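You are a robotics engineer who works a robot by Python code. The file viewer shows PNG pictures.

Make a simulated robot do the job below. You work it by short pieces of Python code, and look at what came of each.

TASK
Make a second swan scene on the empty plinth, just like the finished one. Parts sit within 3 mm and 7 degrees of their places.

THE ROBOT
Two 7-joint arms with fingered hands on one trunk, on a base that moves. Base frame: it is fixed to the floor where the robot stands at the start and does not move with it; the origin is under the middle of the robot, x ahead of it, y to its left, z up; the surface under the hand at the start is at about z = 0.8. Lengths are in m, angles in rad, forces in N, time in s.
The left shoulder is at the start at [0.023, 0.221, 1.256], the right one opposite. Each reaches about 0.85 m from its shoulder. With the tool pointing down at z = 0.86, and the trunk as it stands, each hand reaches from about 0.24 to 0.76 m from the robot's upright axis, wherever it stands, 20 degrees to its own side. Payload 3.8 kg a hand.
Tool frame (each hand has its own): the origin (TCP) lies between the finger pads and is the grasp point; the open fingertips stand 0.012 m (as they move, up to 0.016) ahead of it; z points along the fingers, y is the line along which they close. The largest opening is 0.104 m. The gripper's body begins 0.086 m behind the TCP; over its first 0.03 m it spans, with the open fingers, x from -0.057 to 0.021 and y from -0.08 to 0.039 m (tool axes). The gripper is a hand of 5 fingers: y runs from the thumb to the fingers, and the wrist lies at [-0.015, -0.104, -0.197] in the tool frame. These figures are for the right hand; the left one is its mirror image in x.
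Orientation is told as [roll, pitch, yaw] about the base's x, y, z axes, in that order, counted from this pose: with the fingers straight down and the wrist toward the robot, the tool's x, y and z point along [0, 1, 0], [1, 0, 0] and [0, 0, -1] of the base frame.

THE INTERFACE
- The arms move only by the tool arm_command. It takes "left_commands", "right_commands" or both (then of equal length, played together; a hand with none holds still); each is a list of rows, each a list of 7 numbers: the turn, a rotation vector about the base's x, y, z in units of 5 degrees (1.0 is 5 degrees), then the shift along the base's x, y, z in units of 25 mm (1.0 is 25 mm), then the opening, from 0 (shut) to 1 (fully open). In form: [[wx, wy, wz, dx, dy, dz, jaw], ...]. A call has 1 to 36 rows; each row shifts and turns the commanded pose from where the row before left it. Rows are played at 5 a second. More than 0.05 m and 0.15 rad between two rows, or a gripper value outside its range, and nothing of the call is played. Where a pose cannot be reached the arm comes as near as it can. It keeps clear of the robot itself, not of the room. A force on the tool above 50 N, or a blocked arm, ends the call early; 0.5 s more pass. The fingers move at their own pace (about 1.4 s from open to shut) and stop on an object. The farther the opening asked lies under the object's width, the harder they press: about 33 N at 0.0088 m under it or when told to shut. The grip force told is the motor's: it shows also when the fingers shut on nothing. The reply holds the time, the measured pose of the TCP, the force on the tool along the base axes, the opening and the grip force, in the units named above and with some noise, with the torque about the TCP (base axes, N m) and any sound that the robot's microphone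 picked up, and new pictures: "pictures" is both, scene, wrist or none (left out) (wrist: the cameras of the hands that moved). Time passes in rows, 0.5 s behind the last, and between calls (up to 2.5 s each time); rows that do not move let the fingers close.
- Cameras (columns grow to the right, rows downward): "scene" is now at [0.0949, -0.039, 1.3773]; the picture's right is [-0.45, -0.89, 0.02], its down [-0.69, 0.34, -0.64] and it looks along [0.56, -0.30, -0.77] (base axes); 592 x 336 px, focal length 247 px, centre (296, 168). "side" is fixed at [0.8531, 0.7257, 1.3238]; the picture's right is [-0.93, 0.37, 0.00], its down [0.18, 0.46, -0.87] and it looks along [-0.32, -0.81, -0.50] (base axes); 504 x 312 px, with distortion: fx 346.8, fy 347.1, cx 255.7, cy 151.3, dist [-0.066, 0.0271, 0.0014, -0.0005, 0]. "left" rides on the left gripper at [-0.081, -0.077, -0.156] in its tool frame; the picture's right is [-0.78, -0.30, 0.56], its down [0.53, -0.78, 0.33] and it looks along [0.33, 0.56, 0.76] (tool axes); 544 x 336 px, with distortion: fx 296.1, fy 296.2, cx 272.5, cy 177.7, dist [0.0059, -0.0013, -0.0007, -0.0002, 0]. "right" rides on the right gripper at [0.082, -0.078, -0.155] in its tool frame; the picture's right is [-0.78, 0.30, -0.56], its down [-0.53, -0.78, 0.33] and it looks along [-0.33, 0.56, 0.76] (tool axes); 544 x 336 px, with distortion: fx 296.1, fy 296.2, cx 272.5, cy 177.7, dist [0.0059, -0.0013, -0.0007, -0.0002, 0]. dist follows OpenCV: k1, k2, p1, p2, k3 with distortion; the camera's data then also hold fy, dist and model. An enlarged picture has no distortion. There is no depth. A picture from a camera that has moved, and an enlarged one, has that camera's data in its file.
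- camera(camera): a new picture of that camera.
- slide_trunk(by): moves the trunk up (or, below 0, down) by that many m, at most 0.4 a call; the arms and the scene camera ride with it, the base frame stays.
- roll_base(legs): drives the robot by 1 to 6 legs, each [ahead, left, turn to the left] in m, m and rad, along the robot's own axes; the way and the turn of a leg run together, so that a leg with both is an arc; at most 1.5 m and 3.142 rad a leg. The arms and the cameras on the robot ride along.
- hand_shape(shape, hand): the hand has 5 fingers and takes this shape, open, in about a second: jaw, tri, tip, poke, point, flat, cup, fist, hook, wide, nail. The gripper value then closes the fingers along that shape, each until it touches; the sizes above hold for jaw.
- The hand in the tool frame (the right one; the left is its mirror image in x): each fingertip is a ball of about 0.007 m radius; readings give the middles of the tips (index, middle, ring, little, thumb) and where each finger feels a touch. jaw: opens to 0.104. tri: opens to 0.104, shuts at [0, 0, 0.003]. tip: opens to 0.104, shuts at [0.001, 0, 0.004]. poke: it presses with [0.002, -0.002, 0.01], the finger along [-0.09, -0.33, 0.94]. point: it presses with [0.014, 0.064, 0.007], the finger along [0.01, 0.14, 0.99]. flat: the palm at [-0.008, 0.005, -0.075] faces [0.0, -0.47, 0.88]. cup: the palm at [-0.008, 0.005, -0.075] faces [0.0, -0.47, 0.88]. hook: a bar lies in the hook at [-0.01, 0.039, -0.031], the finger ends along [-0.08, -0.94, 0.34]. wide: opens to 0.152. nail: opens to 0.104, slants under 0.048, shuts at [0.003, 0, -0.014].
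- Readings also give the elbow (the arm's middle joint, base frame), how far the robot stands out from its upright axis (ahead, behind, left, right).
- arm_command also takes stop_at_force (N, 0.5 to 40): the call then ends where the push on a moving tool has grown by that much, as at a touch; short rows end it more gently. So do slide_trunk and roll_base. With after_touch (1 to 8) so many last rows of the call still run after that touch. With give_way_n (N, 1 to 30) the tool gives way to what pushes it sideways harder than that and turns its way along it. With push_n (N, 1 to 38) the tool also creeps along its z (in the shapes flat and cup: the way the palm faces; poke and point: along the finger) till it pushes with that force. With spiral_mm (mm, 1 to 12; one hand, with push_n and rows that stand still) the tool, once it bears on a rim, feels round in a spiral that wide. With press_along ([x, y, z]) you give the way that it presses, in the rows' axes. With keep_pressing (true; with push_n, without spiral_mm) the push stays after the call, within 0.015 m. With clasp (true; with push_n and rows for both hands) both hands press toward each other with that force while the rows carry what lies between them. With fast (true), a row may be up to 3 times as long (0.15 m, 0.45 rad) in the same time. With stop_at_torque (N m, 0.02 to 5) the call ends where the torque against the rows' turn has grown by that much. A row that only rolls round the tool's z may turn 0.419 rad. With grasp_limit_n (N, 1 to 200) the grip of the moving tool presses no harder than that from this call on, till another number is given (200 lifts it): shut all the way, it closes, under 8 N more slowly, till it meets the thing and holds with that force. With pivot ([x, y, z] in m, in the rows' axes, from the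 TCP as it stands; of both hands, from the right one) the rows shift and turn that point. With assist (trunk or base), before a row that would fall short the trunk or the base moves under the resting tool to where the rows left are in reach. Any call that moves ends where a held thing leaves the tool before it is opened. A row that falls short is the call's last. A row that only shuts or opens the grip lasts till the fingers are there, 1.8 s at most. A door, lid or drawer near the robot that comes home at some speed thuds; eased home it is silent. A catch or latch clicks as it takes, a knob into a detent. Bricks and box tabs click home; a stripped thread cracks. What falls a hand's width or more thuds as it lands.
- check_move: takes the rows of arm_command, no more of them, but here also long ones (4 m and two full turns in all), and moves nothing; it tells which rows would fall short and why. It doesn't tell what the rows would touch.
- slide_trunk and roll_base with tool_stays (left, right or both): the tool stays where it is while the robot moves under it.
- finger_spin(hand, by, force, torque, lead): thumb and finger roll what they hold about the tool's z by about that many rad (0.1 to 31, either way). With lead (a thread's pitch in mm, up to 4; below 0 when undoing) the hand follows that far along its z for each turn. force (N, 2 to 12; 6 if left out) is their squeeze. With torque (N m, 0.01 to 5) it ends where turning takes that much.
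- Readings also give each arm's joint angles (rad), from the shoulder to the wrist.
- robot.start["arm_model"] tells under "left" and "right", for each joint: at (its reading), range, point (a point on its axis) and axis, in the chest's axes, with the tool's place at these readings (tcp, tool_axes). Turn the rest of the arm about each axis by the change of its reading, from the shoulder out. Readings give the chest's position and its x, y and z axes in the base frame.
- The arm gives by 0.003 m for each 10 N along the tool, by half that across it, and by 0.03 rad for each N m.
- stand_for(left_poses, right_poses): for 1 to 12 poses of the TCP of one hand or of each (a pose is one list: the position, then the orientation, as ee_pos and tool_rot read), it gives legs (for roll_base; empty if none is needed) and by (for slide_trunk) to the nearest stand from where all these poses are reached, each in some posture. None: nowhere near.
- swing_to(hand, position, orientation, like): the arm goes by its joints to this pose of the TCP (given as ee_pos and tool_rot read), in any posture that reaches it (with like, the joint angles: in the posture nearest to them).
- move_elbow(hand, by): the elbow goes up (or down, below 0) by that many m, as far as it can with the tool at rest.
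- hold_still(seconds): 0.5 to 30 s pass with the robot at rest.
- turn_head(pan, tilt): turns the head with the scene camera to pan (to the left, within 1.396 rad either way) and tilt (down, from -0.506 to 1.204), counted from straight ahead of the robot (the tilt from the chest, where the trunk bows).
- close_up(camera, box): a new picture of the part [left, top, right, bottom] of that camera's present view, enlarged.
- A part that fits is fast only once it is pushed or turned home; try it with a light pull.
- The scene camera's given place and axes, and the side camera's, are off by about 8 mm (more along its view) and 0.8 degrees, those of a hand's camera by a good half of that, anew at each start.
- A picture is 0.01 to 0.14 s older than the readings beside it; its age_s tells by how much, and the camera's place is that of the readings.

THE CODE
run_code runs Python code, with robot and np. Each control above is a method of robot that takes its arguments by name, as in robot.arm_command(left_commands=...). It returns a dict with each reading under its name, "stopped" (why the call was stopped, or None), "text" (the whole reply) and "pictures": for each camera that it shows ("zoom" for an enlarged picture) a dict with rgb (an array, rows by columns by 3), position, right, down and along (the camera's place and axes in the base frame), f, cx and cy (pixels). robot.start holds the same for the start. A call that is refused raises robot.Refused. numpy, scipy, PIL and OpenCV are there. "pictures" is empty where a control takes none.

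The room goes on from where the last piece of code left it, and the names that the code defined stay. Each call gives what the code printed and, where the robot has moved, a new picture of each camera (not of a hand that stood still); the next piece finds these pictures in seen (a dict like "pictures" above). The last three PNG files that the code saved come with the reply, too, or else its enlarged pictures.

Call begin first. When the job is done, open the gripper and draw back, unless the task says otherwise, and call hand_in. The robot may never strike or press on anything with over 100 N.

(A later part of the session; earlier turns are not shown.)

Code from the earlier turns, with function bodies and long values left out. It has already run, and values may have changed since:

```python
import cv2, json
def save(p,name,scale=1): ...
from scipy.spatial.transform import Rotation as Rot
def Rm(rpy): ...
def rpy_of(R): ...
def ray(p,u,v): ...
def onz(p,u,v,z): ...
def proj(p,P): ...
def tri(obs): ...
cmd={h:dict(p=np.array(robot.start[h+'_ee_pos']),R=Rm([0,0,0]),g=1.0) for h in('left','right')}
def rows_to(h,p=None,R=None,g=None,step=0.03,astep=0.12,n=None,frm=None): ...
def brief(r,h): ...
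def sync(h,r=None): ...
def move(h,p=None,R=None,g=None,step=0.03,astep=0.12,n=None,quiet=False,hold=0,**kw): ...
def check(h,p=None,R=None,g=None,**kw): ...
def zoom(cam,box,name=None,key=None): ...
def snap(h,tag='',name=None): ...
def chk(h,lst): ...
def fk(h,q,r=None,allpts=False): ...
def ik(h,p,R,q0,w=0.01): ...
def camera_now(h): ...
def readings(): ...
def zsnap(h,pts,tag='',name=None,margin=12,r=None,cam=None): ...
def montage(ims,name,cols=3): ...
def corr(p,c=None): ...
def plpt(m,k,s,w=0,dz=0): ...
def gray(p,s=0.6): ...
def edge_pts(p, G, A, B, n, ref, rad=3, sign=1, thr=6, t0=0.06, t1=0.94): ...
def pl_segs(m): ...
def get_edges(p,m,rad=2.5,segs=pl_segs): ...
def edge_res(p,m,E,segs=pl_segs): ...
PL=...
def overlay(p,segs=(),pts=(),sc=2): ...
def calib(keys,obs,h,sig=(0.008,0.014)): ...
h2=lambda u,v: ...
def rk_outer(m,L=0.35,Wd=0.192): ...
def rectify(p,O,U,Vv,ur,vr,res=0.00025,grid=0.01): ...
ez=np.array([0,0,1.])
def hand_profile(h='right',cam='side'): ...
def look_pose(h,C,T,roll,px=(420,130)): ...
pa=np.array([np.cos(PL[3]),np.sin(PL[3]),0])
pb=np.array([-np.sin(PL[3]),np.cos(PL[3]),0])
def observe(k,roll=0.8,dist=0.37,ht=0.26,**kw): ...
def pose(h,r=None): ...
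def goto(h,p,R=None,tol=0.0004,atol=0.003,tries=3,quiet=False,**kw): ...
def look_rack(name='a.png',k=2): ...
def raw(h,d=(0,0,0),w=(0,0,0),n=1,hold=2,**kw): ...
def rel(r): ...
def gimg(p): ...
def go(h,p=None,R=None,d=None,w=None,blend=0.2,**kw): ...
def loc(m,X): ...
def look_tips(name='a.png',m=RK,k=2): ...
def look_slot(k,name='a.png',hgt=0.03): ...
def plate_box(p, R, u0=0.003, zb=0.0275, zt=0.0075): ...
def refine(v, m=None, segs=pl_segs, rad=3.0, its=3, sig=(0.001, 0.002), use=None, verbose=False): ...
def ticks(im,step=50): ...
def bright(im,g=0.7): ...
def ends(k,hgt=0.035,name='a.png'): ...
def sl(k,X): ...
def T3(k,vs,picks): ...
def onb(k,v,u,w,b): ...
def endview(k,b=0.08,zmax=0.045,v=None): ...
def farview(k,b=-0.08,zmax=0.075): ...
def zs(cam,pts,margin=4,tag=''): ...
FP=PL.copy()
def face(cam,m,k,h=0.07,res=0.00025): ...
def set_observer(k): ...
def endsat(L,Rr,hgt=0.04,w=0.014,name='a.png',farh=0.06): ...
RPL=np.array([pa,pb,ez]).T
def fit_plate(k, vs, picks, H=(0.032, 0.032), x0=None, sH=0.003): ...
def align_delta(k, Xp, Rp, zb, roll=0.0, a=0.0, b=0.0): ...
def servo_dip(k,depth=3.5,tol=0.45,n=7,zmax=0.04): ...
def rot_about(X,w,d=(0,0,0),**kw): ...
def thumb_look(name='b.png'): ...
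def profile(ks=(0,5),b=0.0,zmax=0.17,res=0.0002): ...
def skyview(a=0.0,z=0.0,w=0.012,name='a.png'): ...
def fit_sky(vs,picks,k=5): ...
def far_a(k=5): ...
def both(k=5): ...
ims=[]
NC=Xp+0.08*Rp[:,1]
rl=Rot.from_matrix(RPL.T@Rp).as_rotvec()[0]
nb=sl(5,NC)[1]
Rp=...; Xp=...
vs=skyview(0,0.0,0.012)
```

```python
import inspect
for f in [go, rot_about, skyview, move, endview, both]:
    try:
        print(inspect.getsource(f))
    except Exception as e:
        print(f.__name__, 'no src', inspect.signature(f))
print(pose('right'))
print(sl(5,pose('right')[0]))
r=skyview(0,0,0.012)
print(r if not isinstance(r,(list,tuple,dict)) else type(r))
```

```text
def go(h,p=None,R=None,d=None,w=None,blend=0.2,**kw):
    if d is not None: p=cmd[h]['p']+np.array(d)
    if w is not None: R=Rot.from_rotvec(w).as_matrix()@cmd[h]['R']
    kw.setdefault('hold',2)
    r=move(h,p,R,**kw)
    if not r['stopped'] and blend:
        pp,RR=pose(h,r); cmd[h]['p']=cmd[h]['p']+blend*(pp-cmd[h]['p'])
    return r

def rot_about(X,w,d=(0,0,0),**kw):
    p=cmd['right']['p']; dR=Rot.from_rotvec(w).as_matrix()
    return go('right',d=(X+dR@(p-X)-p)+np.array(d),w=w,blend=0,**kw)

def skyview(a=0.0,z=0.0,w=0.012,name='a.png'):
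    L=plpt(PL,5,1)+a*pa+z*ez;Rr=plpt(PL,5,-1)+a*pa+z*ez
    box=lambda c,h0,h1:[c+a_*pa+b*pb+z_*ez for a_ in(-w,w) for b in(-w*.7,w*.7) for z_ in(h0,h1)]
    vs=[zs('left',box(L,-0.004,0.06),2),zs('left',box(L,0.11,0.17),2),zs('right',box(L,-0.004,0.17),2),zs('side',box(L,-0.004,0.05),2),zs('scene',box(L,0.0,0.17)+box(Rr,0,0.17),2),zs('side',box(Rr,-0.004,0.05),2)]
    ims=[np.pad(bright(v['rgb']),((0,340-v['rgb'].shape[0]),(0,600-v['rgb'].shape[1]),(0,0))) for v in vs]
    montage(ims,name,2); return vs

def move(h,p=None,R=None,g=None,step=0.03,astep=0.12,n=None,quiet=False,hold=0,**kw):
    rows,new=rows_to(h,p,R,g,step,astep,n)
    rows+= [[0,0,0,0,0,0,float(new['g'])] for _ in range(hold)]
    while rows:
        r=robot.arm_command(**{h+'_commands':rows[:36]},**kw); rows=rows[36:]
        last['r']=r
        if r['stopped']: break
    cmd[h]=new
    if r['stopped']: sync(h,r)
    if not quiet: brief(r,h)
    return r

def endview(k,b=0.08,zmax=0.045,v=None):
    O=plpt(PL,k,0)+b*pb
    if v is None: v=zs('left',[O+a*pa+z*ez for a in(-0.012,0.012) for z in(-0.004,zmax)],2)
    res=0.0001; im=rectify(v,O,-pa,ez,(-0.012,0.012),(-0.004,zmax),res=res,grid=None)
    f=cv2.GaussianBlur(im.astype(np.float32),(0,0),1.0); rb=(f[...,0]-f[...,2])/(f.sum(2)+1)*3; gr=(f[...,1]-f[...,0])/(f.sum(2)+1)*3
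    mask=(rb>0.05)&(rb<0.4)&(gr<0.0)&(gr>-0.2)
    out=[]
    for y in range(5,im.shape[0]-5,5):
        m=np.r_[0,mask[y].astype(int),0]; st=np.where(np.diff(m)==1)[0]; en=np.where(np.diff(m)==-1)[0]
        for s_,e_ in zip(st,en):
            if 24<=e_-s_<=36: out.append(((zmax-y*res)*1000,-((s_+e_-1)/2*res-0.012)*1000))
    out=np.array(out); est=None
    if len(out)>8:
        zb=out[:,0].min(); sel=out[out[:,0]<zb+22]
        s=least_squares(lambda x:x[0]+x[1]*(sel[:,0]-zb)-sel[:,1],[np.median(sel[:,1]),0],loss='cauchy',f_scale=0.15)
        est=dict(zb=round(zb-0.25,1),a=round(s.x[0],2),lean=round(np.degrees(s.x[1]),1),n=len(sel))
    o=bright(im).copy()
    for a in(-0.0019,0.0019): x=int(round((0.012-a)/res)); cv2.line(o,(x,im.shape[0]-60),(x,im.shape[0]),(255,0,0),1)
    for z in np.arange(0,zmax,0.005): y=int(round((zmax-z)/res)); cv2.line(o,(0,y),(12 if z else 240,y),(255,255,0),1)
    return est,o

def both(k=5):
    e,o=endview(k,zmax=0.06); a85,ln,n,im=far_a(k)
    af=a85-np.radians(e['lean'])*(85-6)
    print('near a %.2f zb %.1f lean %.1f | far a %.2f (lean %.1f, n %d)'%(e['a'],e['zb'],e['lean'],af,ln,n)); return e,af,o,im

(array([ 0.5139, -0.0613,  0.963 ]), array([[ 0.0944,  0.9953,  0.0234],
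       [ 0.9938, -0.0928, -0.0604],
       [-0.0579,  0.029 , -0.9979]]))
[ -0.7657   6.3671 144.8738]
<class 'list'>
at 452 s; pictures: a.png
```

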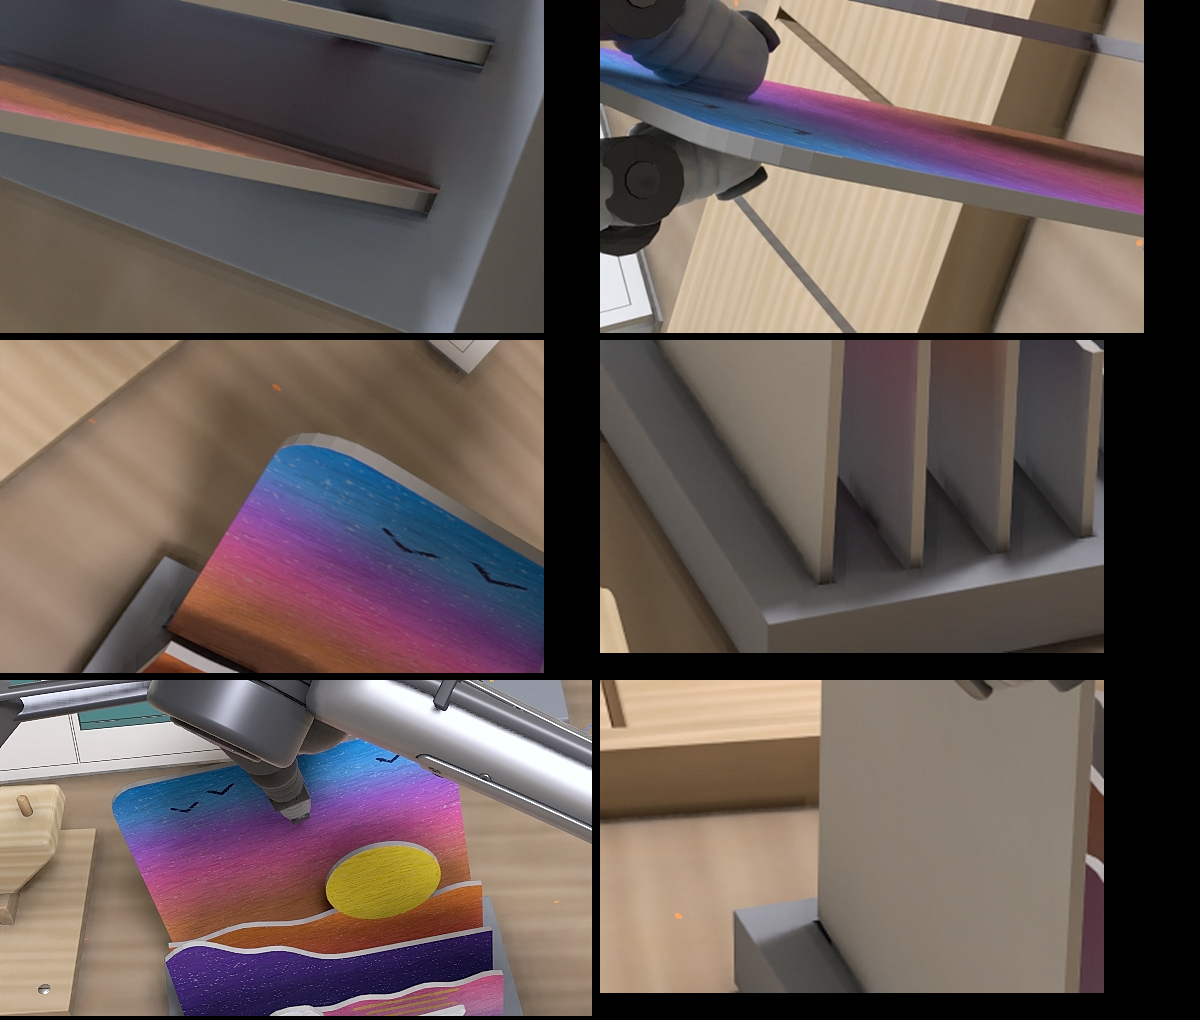

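```python
X=plpt(PL,5,0)+0.079*pb-0.008*ez
r=rot_about(X,0.028*pa,0.0006*pb,n=6,stop_at_force=2.0)
print(r['text'][:1500])
print(sl(5,pose('right')[0]))
vs=skyview(0,0,0.012)
```

```text
right t 454.2 stop None pos [0.5131, -0.0626, 0.9627] rot [-0.03, -0.026, -0.096] F [0.5, -0.3, -0.3] T [0.02, 0.0, 0.01] gap 0.0 gf 5.4
time_s: 454.2
left_ee_pos: [0.5836, 0.1289, 1.0333]
left_tool_rot: [0.683, -0.308, -2.239]
left_wrist_force: [0.1, -0.4, 0.6]
left_mean force: [0.06, -0.23, 0.42]
left_wrist_torque: [0.04, -0.01, -0.01]
left_finger_gap: 0.0108
left_grip_force: 0.1
left_shape: jaw
left_fingertips: [[-0.0061, 0.0124, 0.0034], [0.0113, 0.012, 0.0036], [0.0277, 0.0129, 0.0], [0.0424, 0.0144, -0.012], [0.0014, -0.0129, 0.0032]]
left_joint angles: [0.955, 0.278, -0.309, 0.656, 1.557, -1.679, -2.344]
left_elbow: [0.2588, 0.294, 1.1885]
right_ee_pos: [0.5131, -0.0626, 0.9627]
right_tool_rot: [-0.03, -0.026, -0.096]
right_wrist_force: [0.5, -0.3, -0.3]
right_mean force: [-0.11, 0.24, -0.2]
right_wrist_torque: [0.02, 0.0, 0.01]
right_finger_gap: 0.0
right_grip_force: 5.4
right_shape: tri
right_fingertips: [[0.0073, 0.0065, 0.0039], [-0.0094, 0.0067, 0.0033], [-0.0247, -0.0045, -0.0653], [-0.0373, -0.0058, -0.0694], [-0.0003, -0.007, 0.0044]]
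right_touch: [[0.0083, 0.0011, 0.0035], [-0.0088, 0.0026, 0.0042], -, -, [-0.0009, -0.0007, 0.0041]]
right_joint angles: [0.593, 0.36, -0.876, 1.696, 0.11, -1.431, 0.951]
right_elbow: [0.1845, -0.3046, 1.1053]
right joints allow a turn about the tool's z of: [1.396, -2.618]
trunk travel left (down, up): [-0.4, 0.057]
robot x, y, heading: [-0.0025, -0.0018, 0.001]
stands out: [0.626, 0.316, 0.367, 0.377]
chest position: [-0.027, -0.0003, 1.3297]
chest axes: [[1.0, 0.0, -0.0098], [0.0, 1.0, 0.0], [0.0098, 0.0, 1.0]]
head pan, tilt: [-0.302, 0.899]
[ -1.4612   5.0083 144.5738]
at 454 s; pictures: scene, side, a.png
```

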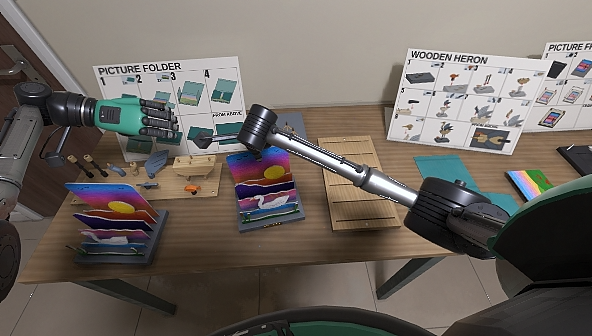

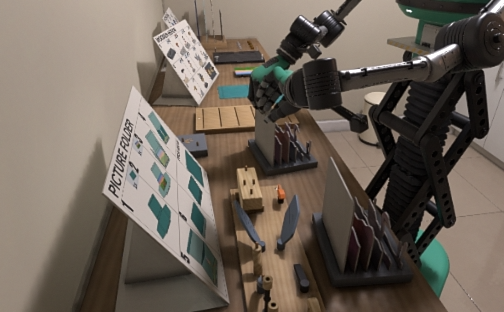

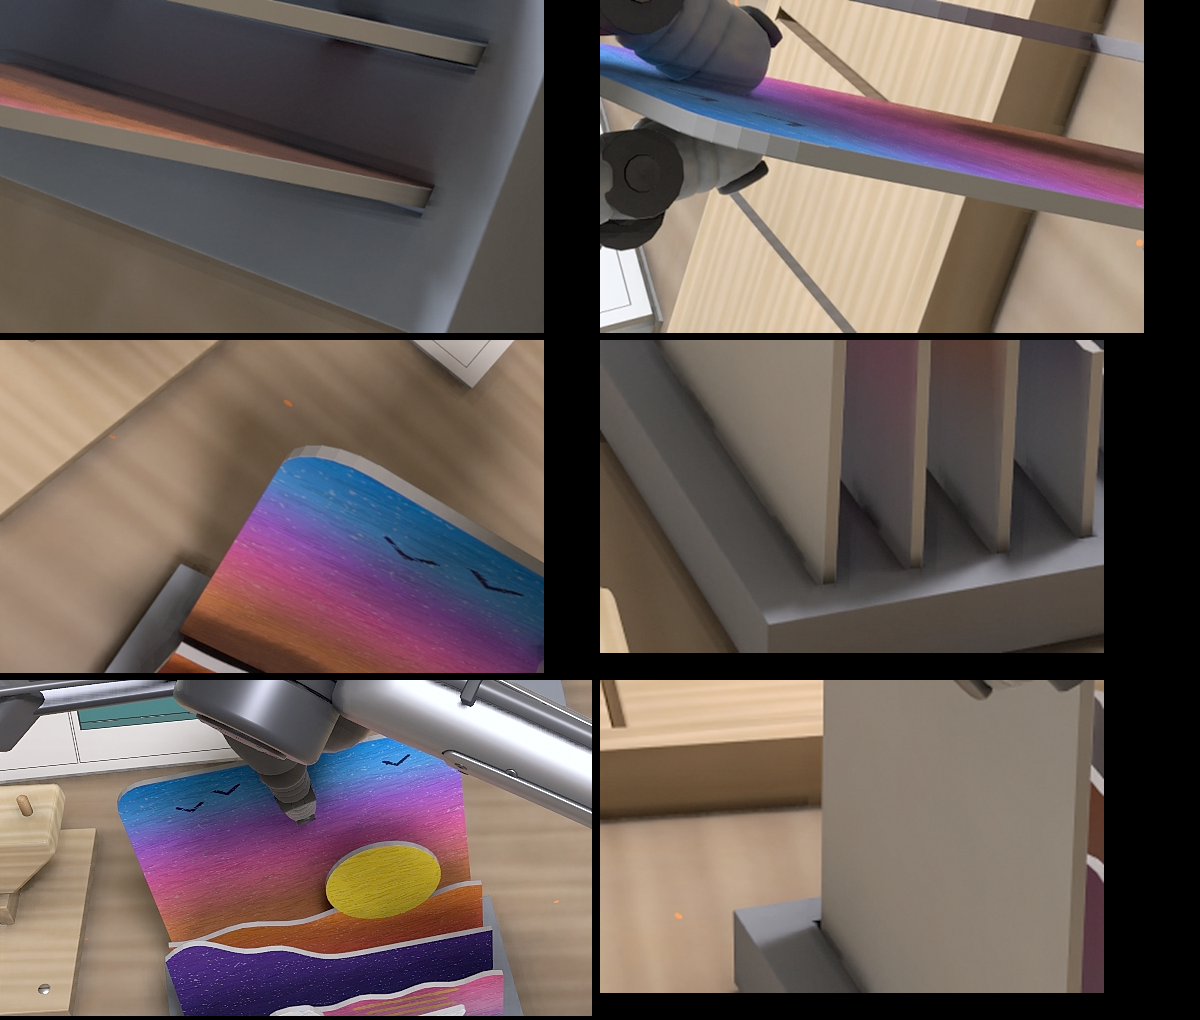

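```python
print('cmd',sl(5,cmd['right']['p']))
X=plpt(PL,5,0)+0.080*pb-0.008*ez
r=rot_about(X,0.028*pa,-0.0003*pb,n=6,stop_at_force=2.0,hold=3)
print('cmd',sl(5,cmd['right']['p']),'act',sl(5,pose('right')[0]), r['right_mean force'])
vs=skyview(0,0,0.012)
```

```text
cmd [  0.1814   3.7828 144.4603]
right t 456.3 stop None pos [0.5134, -0.0664, 0.9607] rot [0.003, -0.028, -0.096] F [0.0, 0.6, -0.9] T [-0.04, 0.02, 0.02] gap 0.0 gf 5.6
cmd [  0.1814  -0.7557 142.2668] act [ -0.8638   1.2436 142.5738] [-0.06, -0.12, -0.52]
at 456 s; pictures: scene, right, side, a.png
```

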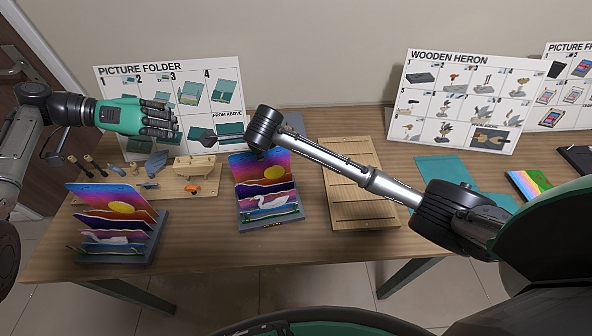

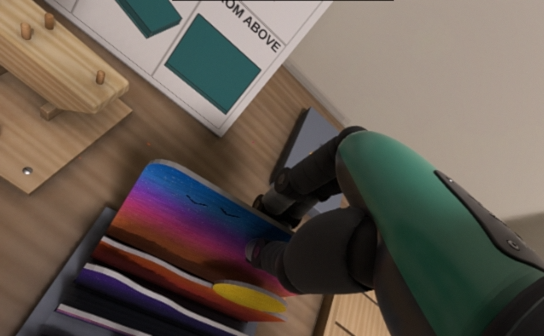

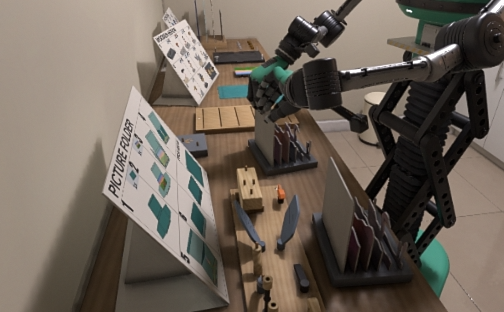

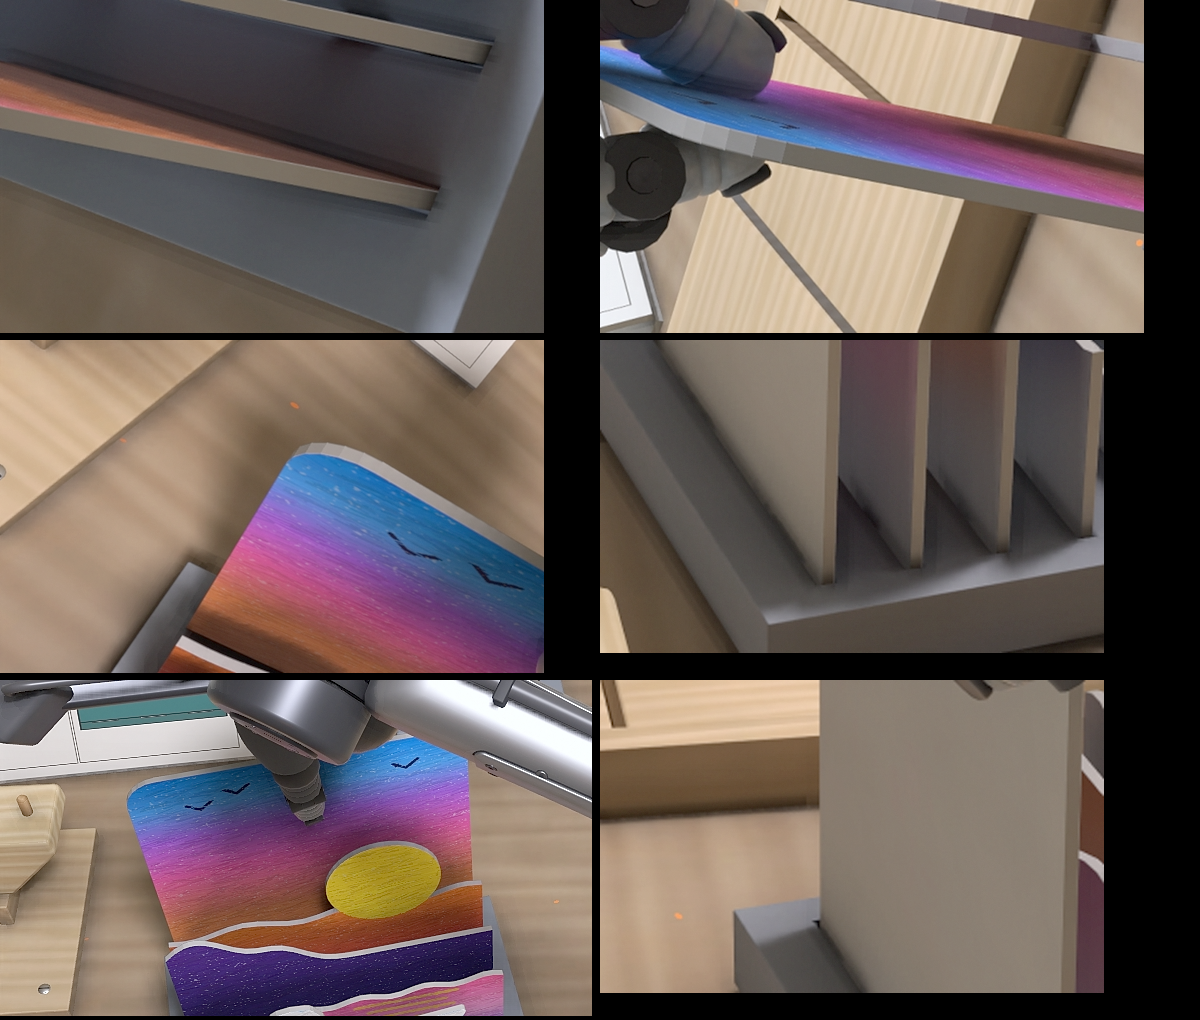

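```python
r=go('right',d=[0,0,-0.008],n=10,stop_at_force=2.0,blend=0,hold=3)
print('cmd',sl(5,cmd['right']['p']),'act',sl(5,pose('right')[0]), r.get('right_mean force'), r['stopped'])
e,o=endview(5,zmax=0.06); print(e)
vs=skyview(0,0,0.012)
```

```text
right t 458.9 stop stopped in row 10 (right hand): the force on the tool changed by as much as was asked; the commanded pose now lies on the row's line, as far along as the tool got pos [0.5139, -0.0675, 0.9537] rot [0.003, -0.028, -0.096] F [0.9, -0.5, 0.4] T [-0.01, -0.04, 0.0] gap 0.0 gf 5.6
cmd [ -0.2789   0.1863 135.5738] act [ -0.2789   0.1863 135.5738] None stopped in row 10 (right hand): the force on the tool changed by as much as was asked; the commanded pose now lies on the row's line, as far along as the tool got
{'zb': np.float64(-1.3), 'a': np.float64(-0.11), 'lean': np.float64(0.6), 'n': 59}
at 459 s; pictures: scene, right, side, a.png
```

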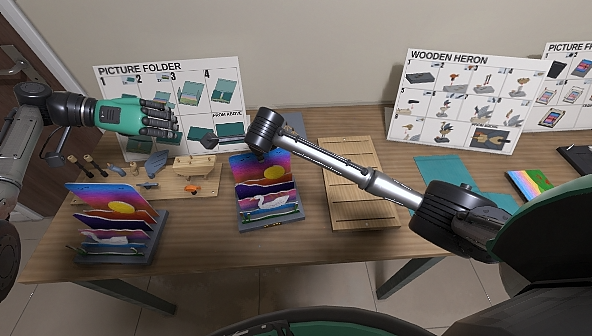

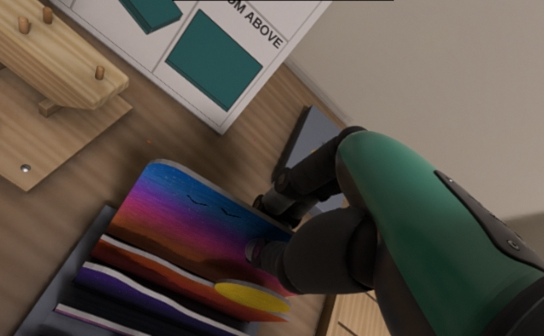

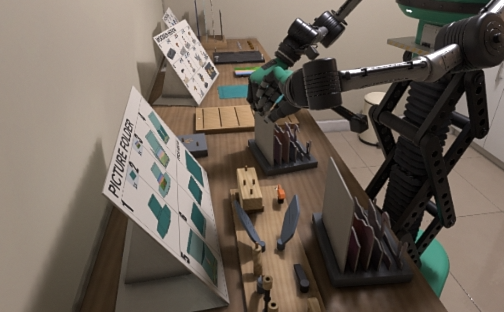

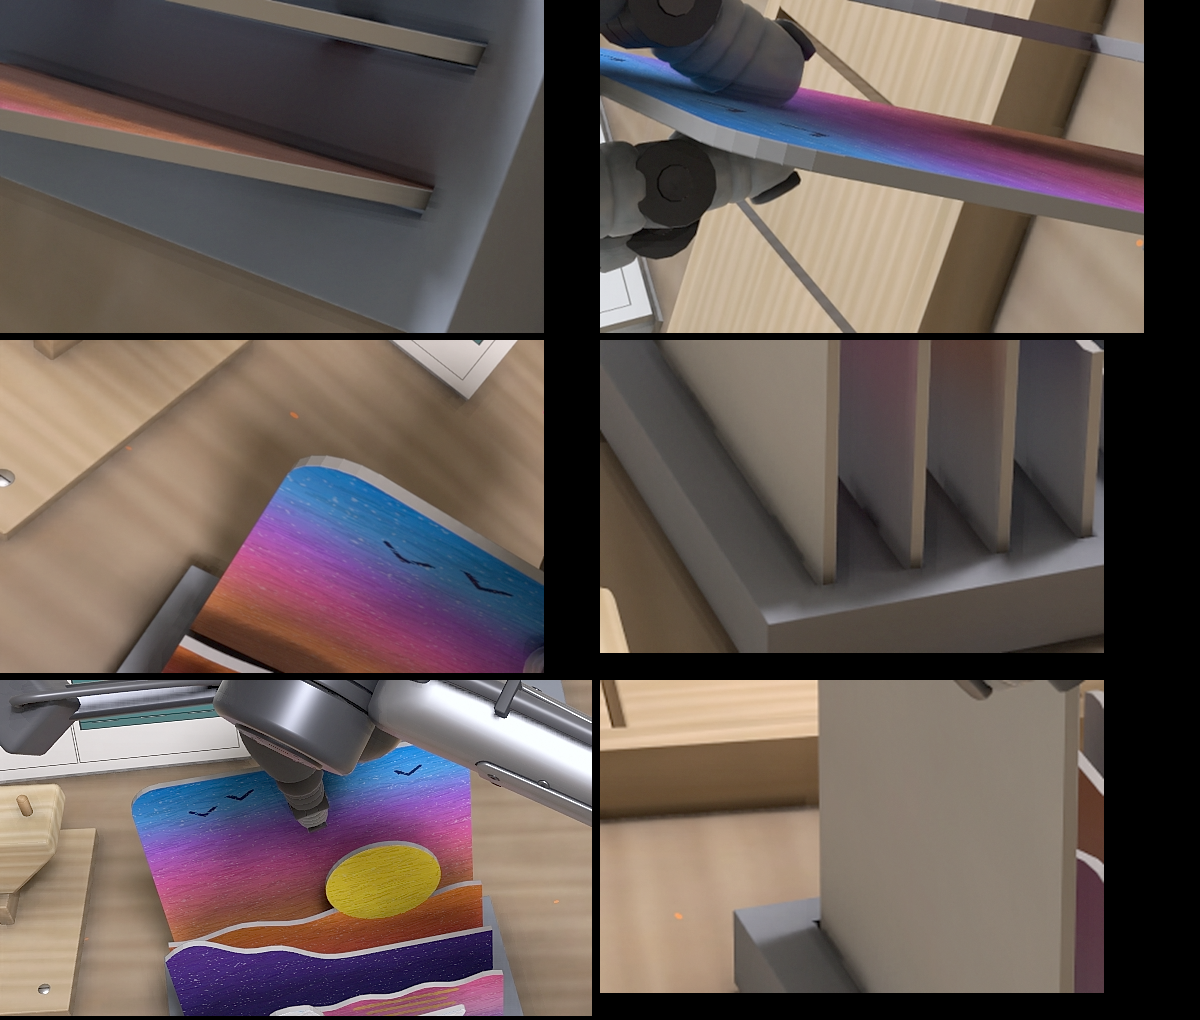

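```python
r=robot.hold_still(seconds=1.0); print(r['right_mean force'], sl(5,pose('right',r)[0]))
def endline(k,b=0.08,zmax=0.13,amax=0.012):
    O=plpt(PL,k,0)+b*pb
    v=zs('left',[O+a*pa+z*ez for a in(-amax,amax) for z in(-0.004,zmax)],2)
    res=0.0001; im=rectify(v,O,-pa,ez,(-amax,amax),(-0.004,zmax),res=res,grid=None)
    o=bright(im).copy()
    for a in(-0.0015,0.0015): x=int(round((amax-a)/res)); cv2.line(o,(x,0),(x,im.shape[0]),(255,0,0),1)
    return o
ims=[endline(k) for k in (5,4)]
from PIL import Image
Image.fromarray(np.hstack(ims)).save('a.png')
for i in range(3): print(endview(5,zmax=0.06)[0], endview(4,zmax=0.06)[0])
```

```text
[0.09, -0.16, 0.93] [ -0.3786   0.1784 135.5738]
{'zb': np.float64(-1.3), 'a': np.float64(-0.14), 'lean': np.float64(0.6), 'n': 60} {'zb': np.float64(-1.3), 'a': np.float64(-0.13), 'lean': np.float64(-0.3), 'n': 44}
{'zb': np.float64(-1.3), 'a': np.float64(-0.14), 'lean': np.float64(0.6), 'n': 58} {'zb': np.float64(-1.3), 'a': np.float64(-0.12), 'lean': np.float64(-0.3), 'n': 44}
{'zb': np.float64(-1.3), 'a': np.float64(-0.14), 'lean': np.float64(0.7), 'n': 54} {'zb': np.float64(-1.3), 'a': np.float64(-0.12), 'lean': np.float64(-0.4), 'n': 44}
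at 460 s; pictures: scene, side, a.png
```

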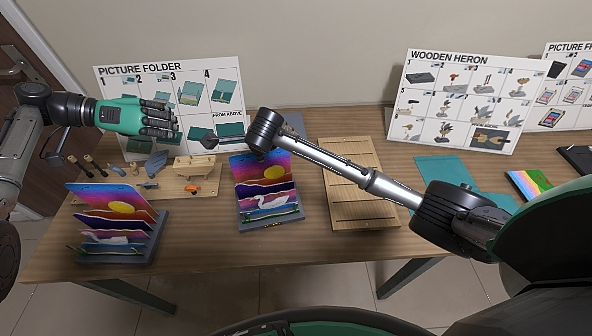

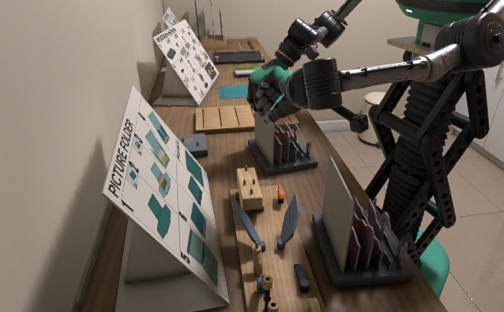

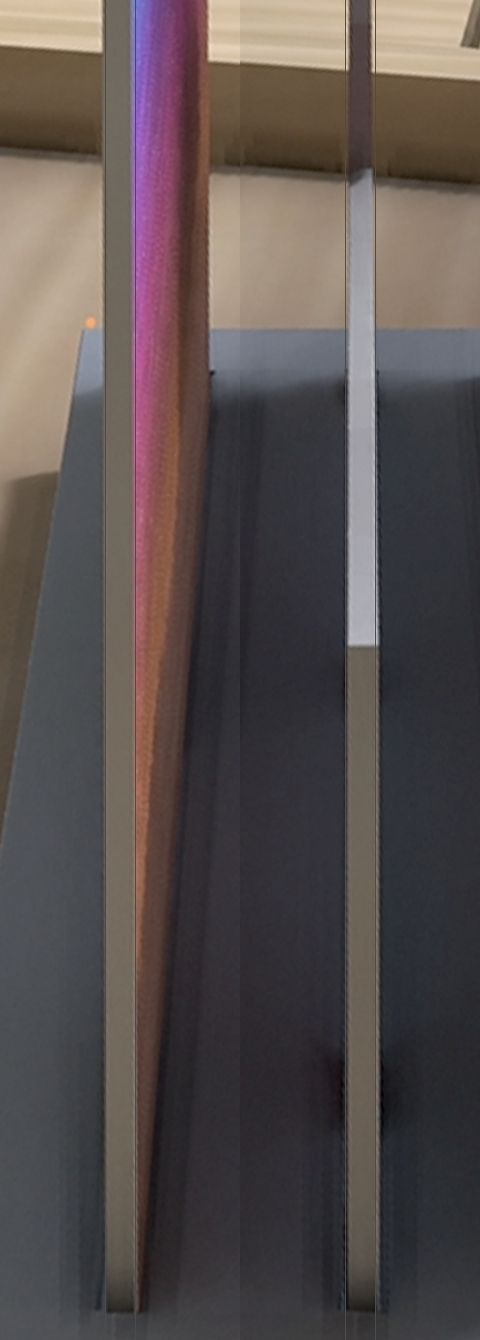

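```python
r=go('right',d=[0,0,0.0004],n=1,blend=0,hold=1)
r=move('right',g=0.08,hold=5)
print(r['right_fingertips'], r.get('right_touch'))
ims=[endline(k) for k in (5,4)]
Image.fromarray(np.hstack(ims)).save('a.png')
vs=skyview(0,0,0.012,name='b.png')
```

```text
right t 460.3 stop None pos [0.513, -0.0692, 0.9539] rot [0.003, -0.028, -0.098] F [0.4, -0.6, 0.6] T [0.01, -0.02, -0.02] gap 0.0 gf 5.5
right t 462.5 stop None pos [0.5131, -0.0692, 0.9542] rot [0.003, -0.028, -0.096] F [-0.6, 0.5, 0.5] T [-0.02, -0.01, 0.02] gap 0.009 gf 0.0
[[0.0086, 0.0119, 0.0042], [-0.0092, 0.0103, 0.0044], [-0.0251, -0.0065, -0.0555], [-0.0369, -0.0079, -0.0615], [0.0003, -0.012, 0.0033]] None
at 463 s; pictures: scene, right, side, a.png, b.png
```

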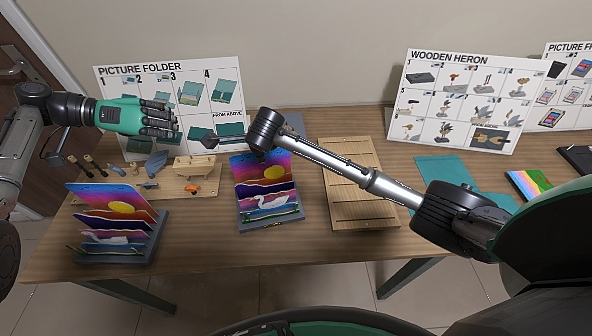

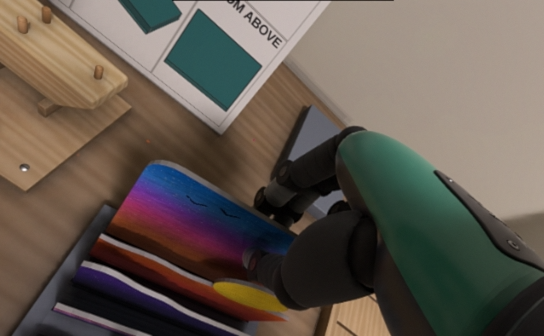

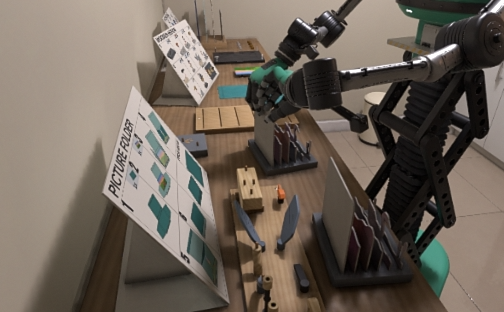

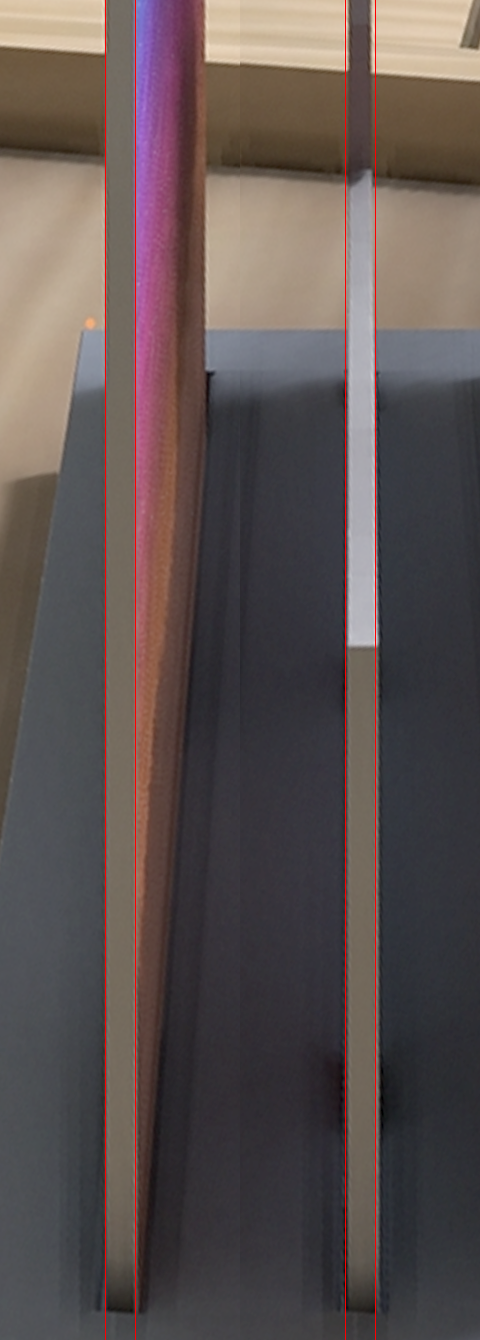

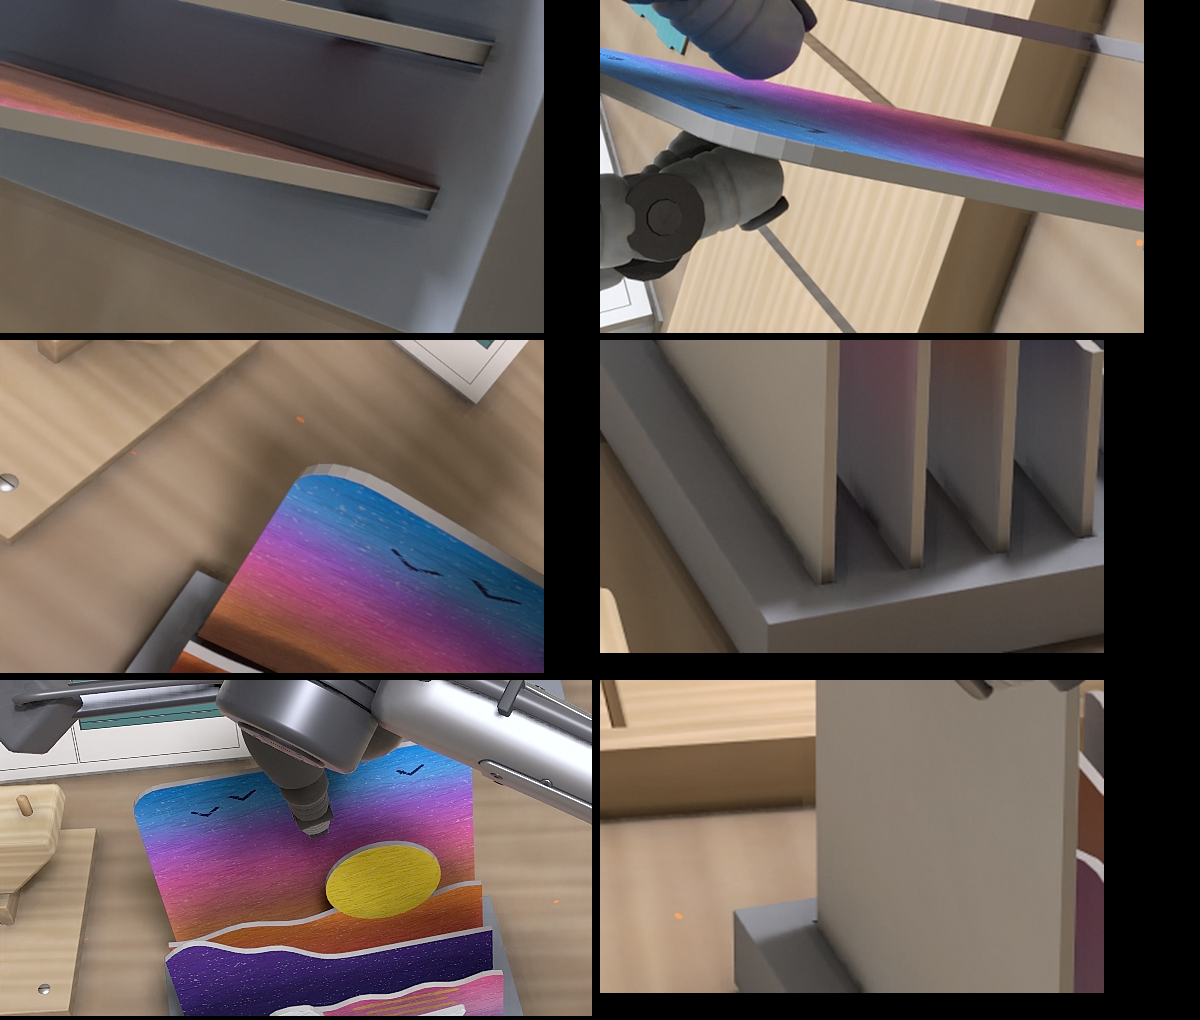

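```python
r=go('right',d=[0,0,0.05],n=16,stop_at_force=3.0,blend=0)
print(r.get('right_touch'))
if not r['stopped']:
    r=go('right',d=[0,0,0.06],n=6,blend=0)
ims=[endline(k,zmax=0.15) for k in (5,4)]
Image.fromarray(np.hstack(ims)).save('a.png')
vs=skyview(0,0,0.012,name='b.png')
```

```text
right t 466.3 stop None pos [0.5134, -0.0676, 1.0045] rot [0.003, -0.028, -0.096] F [0.0, 0.1, -0.1] T [0.01, 0.03, 0.0] gap 0.009 gf 0.0
None
right t 468.0 stop None pos [0.513, -0.0665, 1.0644] rot [0.003, -0.028, -0.096] F [0.7, -0.4, 0.1] T [-0.03, -0.03, 0.0] gap 0.009 gf 0.1
at 468 s; pictures: scene, right, side, a.png, b.png
```

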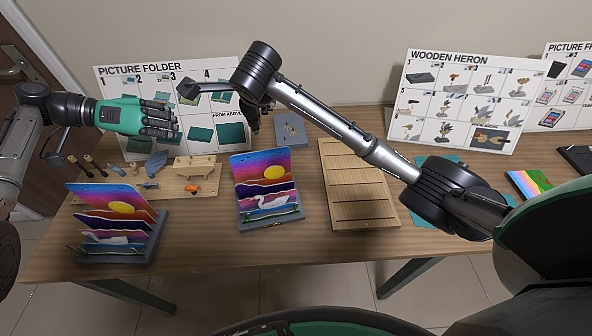

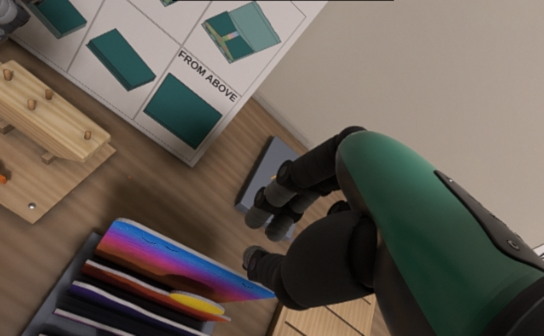

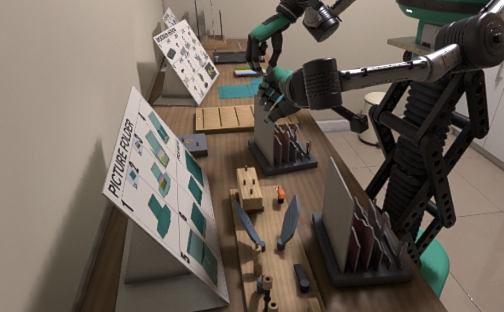

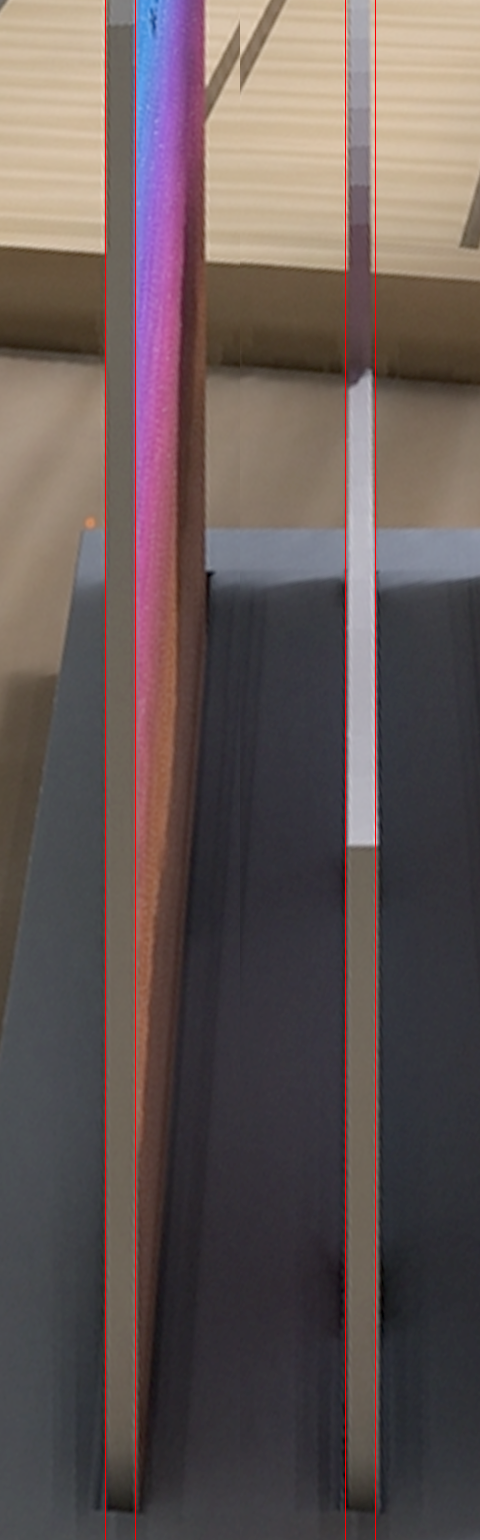

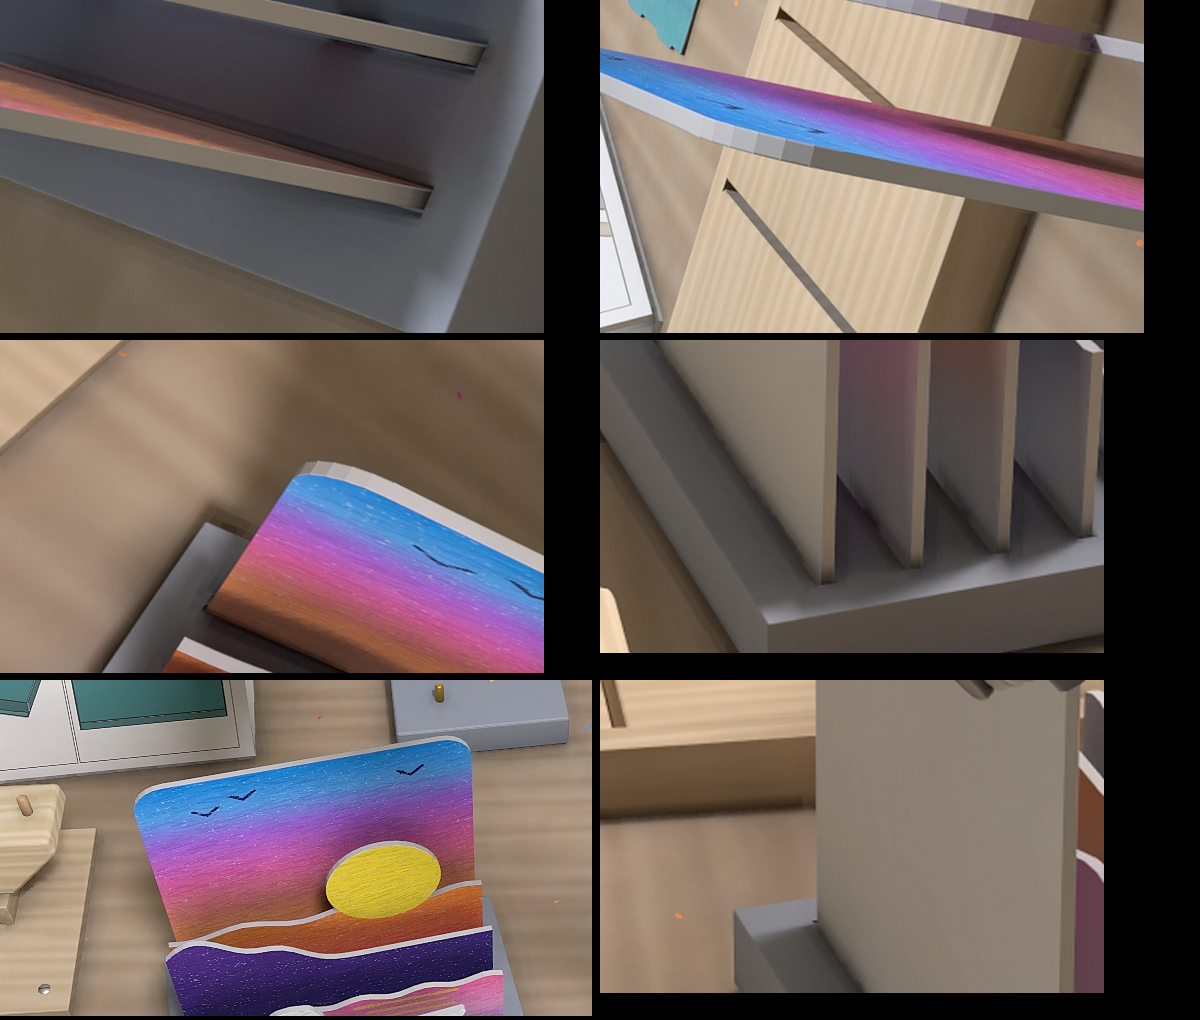

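```python
print(chk('right',[(np.array([0.44,-0.32,1.12]),cmd['right']['R'])]))
r=go('right',p=np.array([0.50,-0.12,1.11]),step=0.02,blend=0,hold=0)
r=go('right',p=np.array([0.44,-0.32,1.12]),step=0.025,blend=0)
im=profile((0,5),b=0.08,zmax=0.16,res=0.0002)
Image.fromarray(im).save('a.png')
for k in range(6):
    try: print(k,endview(k,zmax=0.045)[0])
    except Exception as e: print(k,e)
```

```text
6 every row is in reach
None
right t 469.2 stop None pos [0.498, -0.1207, 1.1103] rot [0.005, -0.028, -0.096] F [-0.5, 0.2, -0.1] T [-0.01, -0.02, 0.0] gap 0.009 gf 0.1
right t 471.7 stop None pos [0.4381, -0.3177, 1.1205] rot [0.003, -0.028, -0.096] F [0.3, -0.5, 0.7] T [-0.01, -0.02, -0.01] gap 0.009 gf 0.1
0 {'zb': np.float64(-0.8), 'a': np.float64(-0.67), 'lean': np.float64(0.3), 'n': 33}
1 {'zb': np.float64(-0.8), 'a': np.float64(-0.35), 'lean': np.float64(-0.0), 'n': 40}
2 {'zb': np.float64(1.7), 'a': np.float64(-0.29), 'lean': np.float64(-0.0), 'n': 44}
3 {'zb': np.float64(-0.8), 'a': np.float64(-0.38), 'lean': np.float64(-0.0), 'n': 44}
4 {'zb': np.float64(-1.3), 'a': np.float64(-0.13), 'lean': np.float64(-0.3), 'n': 45}
5 {'zb': np.float64(-1.3), 'a': np.float64(-0.08), 'lean': np.float64(0.4), 'n': 59}
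at 472 s; pictures: scene, right, side, a.png
```

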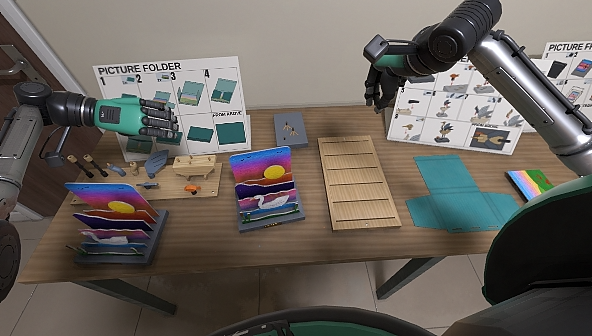

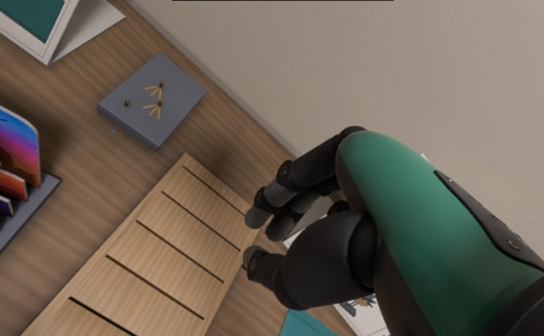

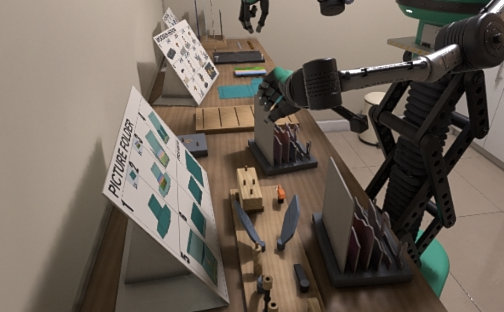

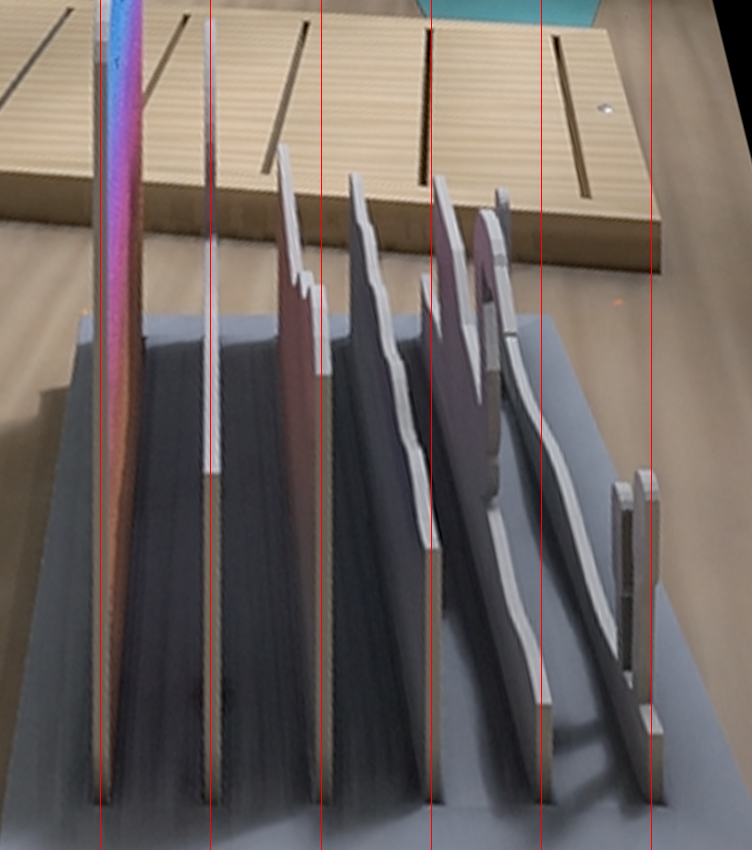

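```python
rows=[]
for k,h in [(5,0.17),(4,0.13)]:
    A=face('scene',FP,k,h,res=0.0003);B=face('scene',PL,k,h,res=0.0003)
    rows.append(np.hstack([A,B]))
Image.fromarray(np.vstack(rows)).save('a.png')
rows=[]
for k,h in [(3,0.10),(2,0.08),(1,0.08),(0,0.07)]:
    A=face('scene',FP,k,h,res=0.0003);B=face('scene',PL,k,h,res=0.0003)
    rows.append(np.hstack([A,B]))
Image.fromarray(np.vstack(rows)).save('b.png')
```

```text
at 472 s; pictures: a.png, b.png
```

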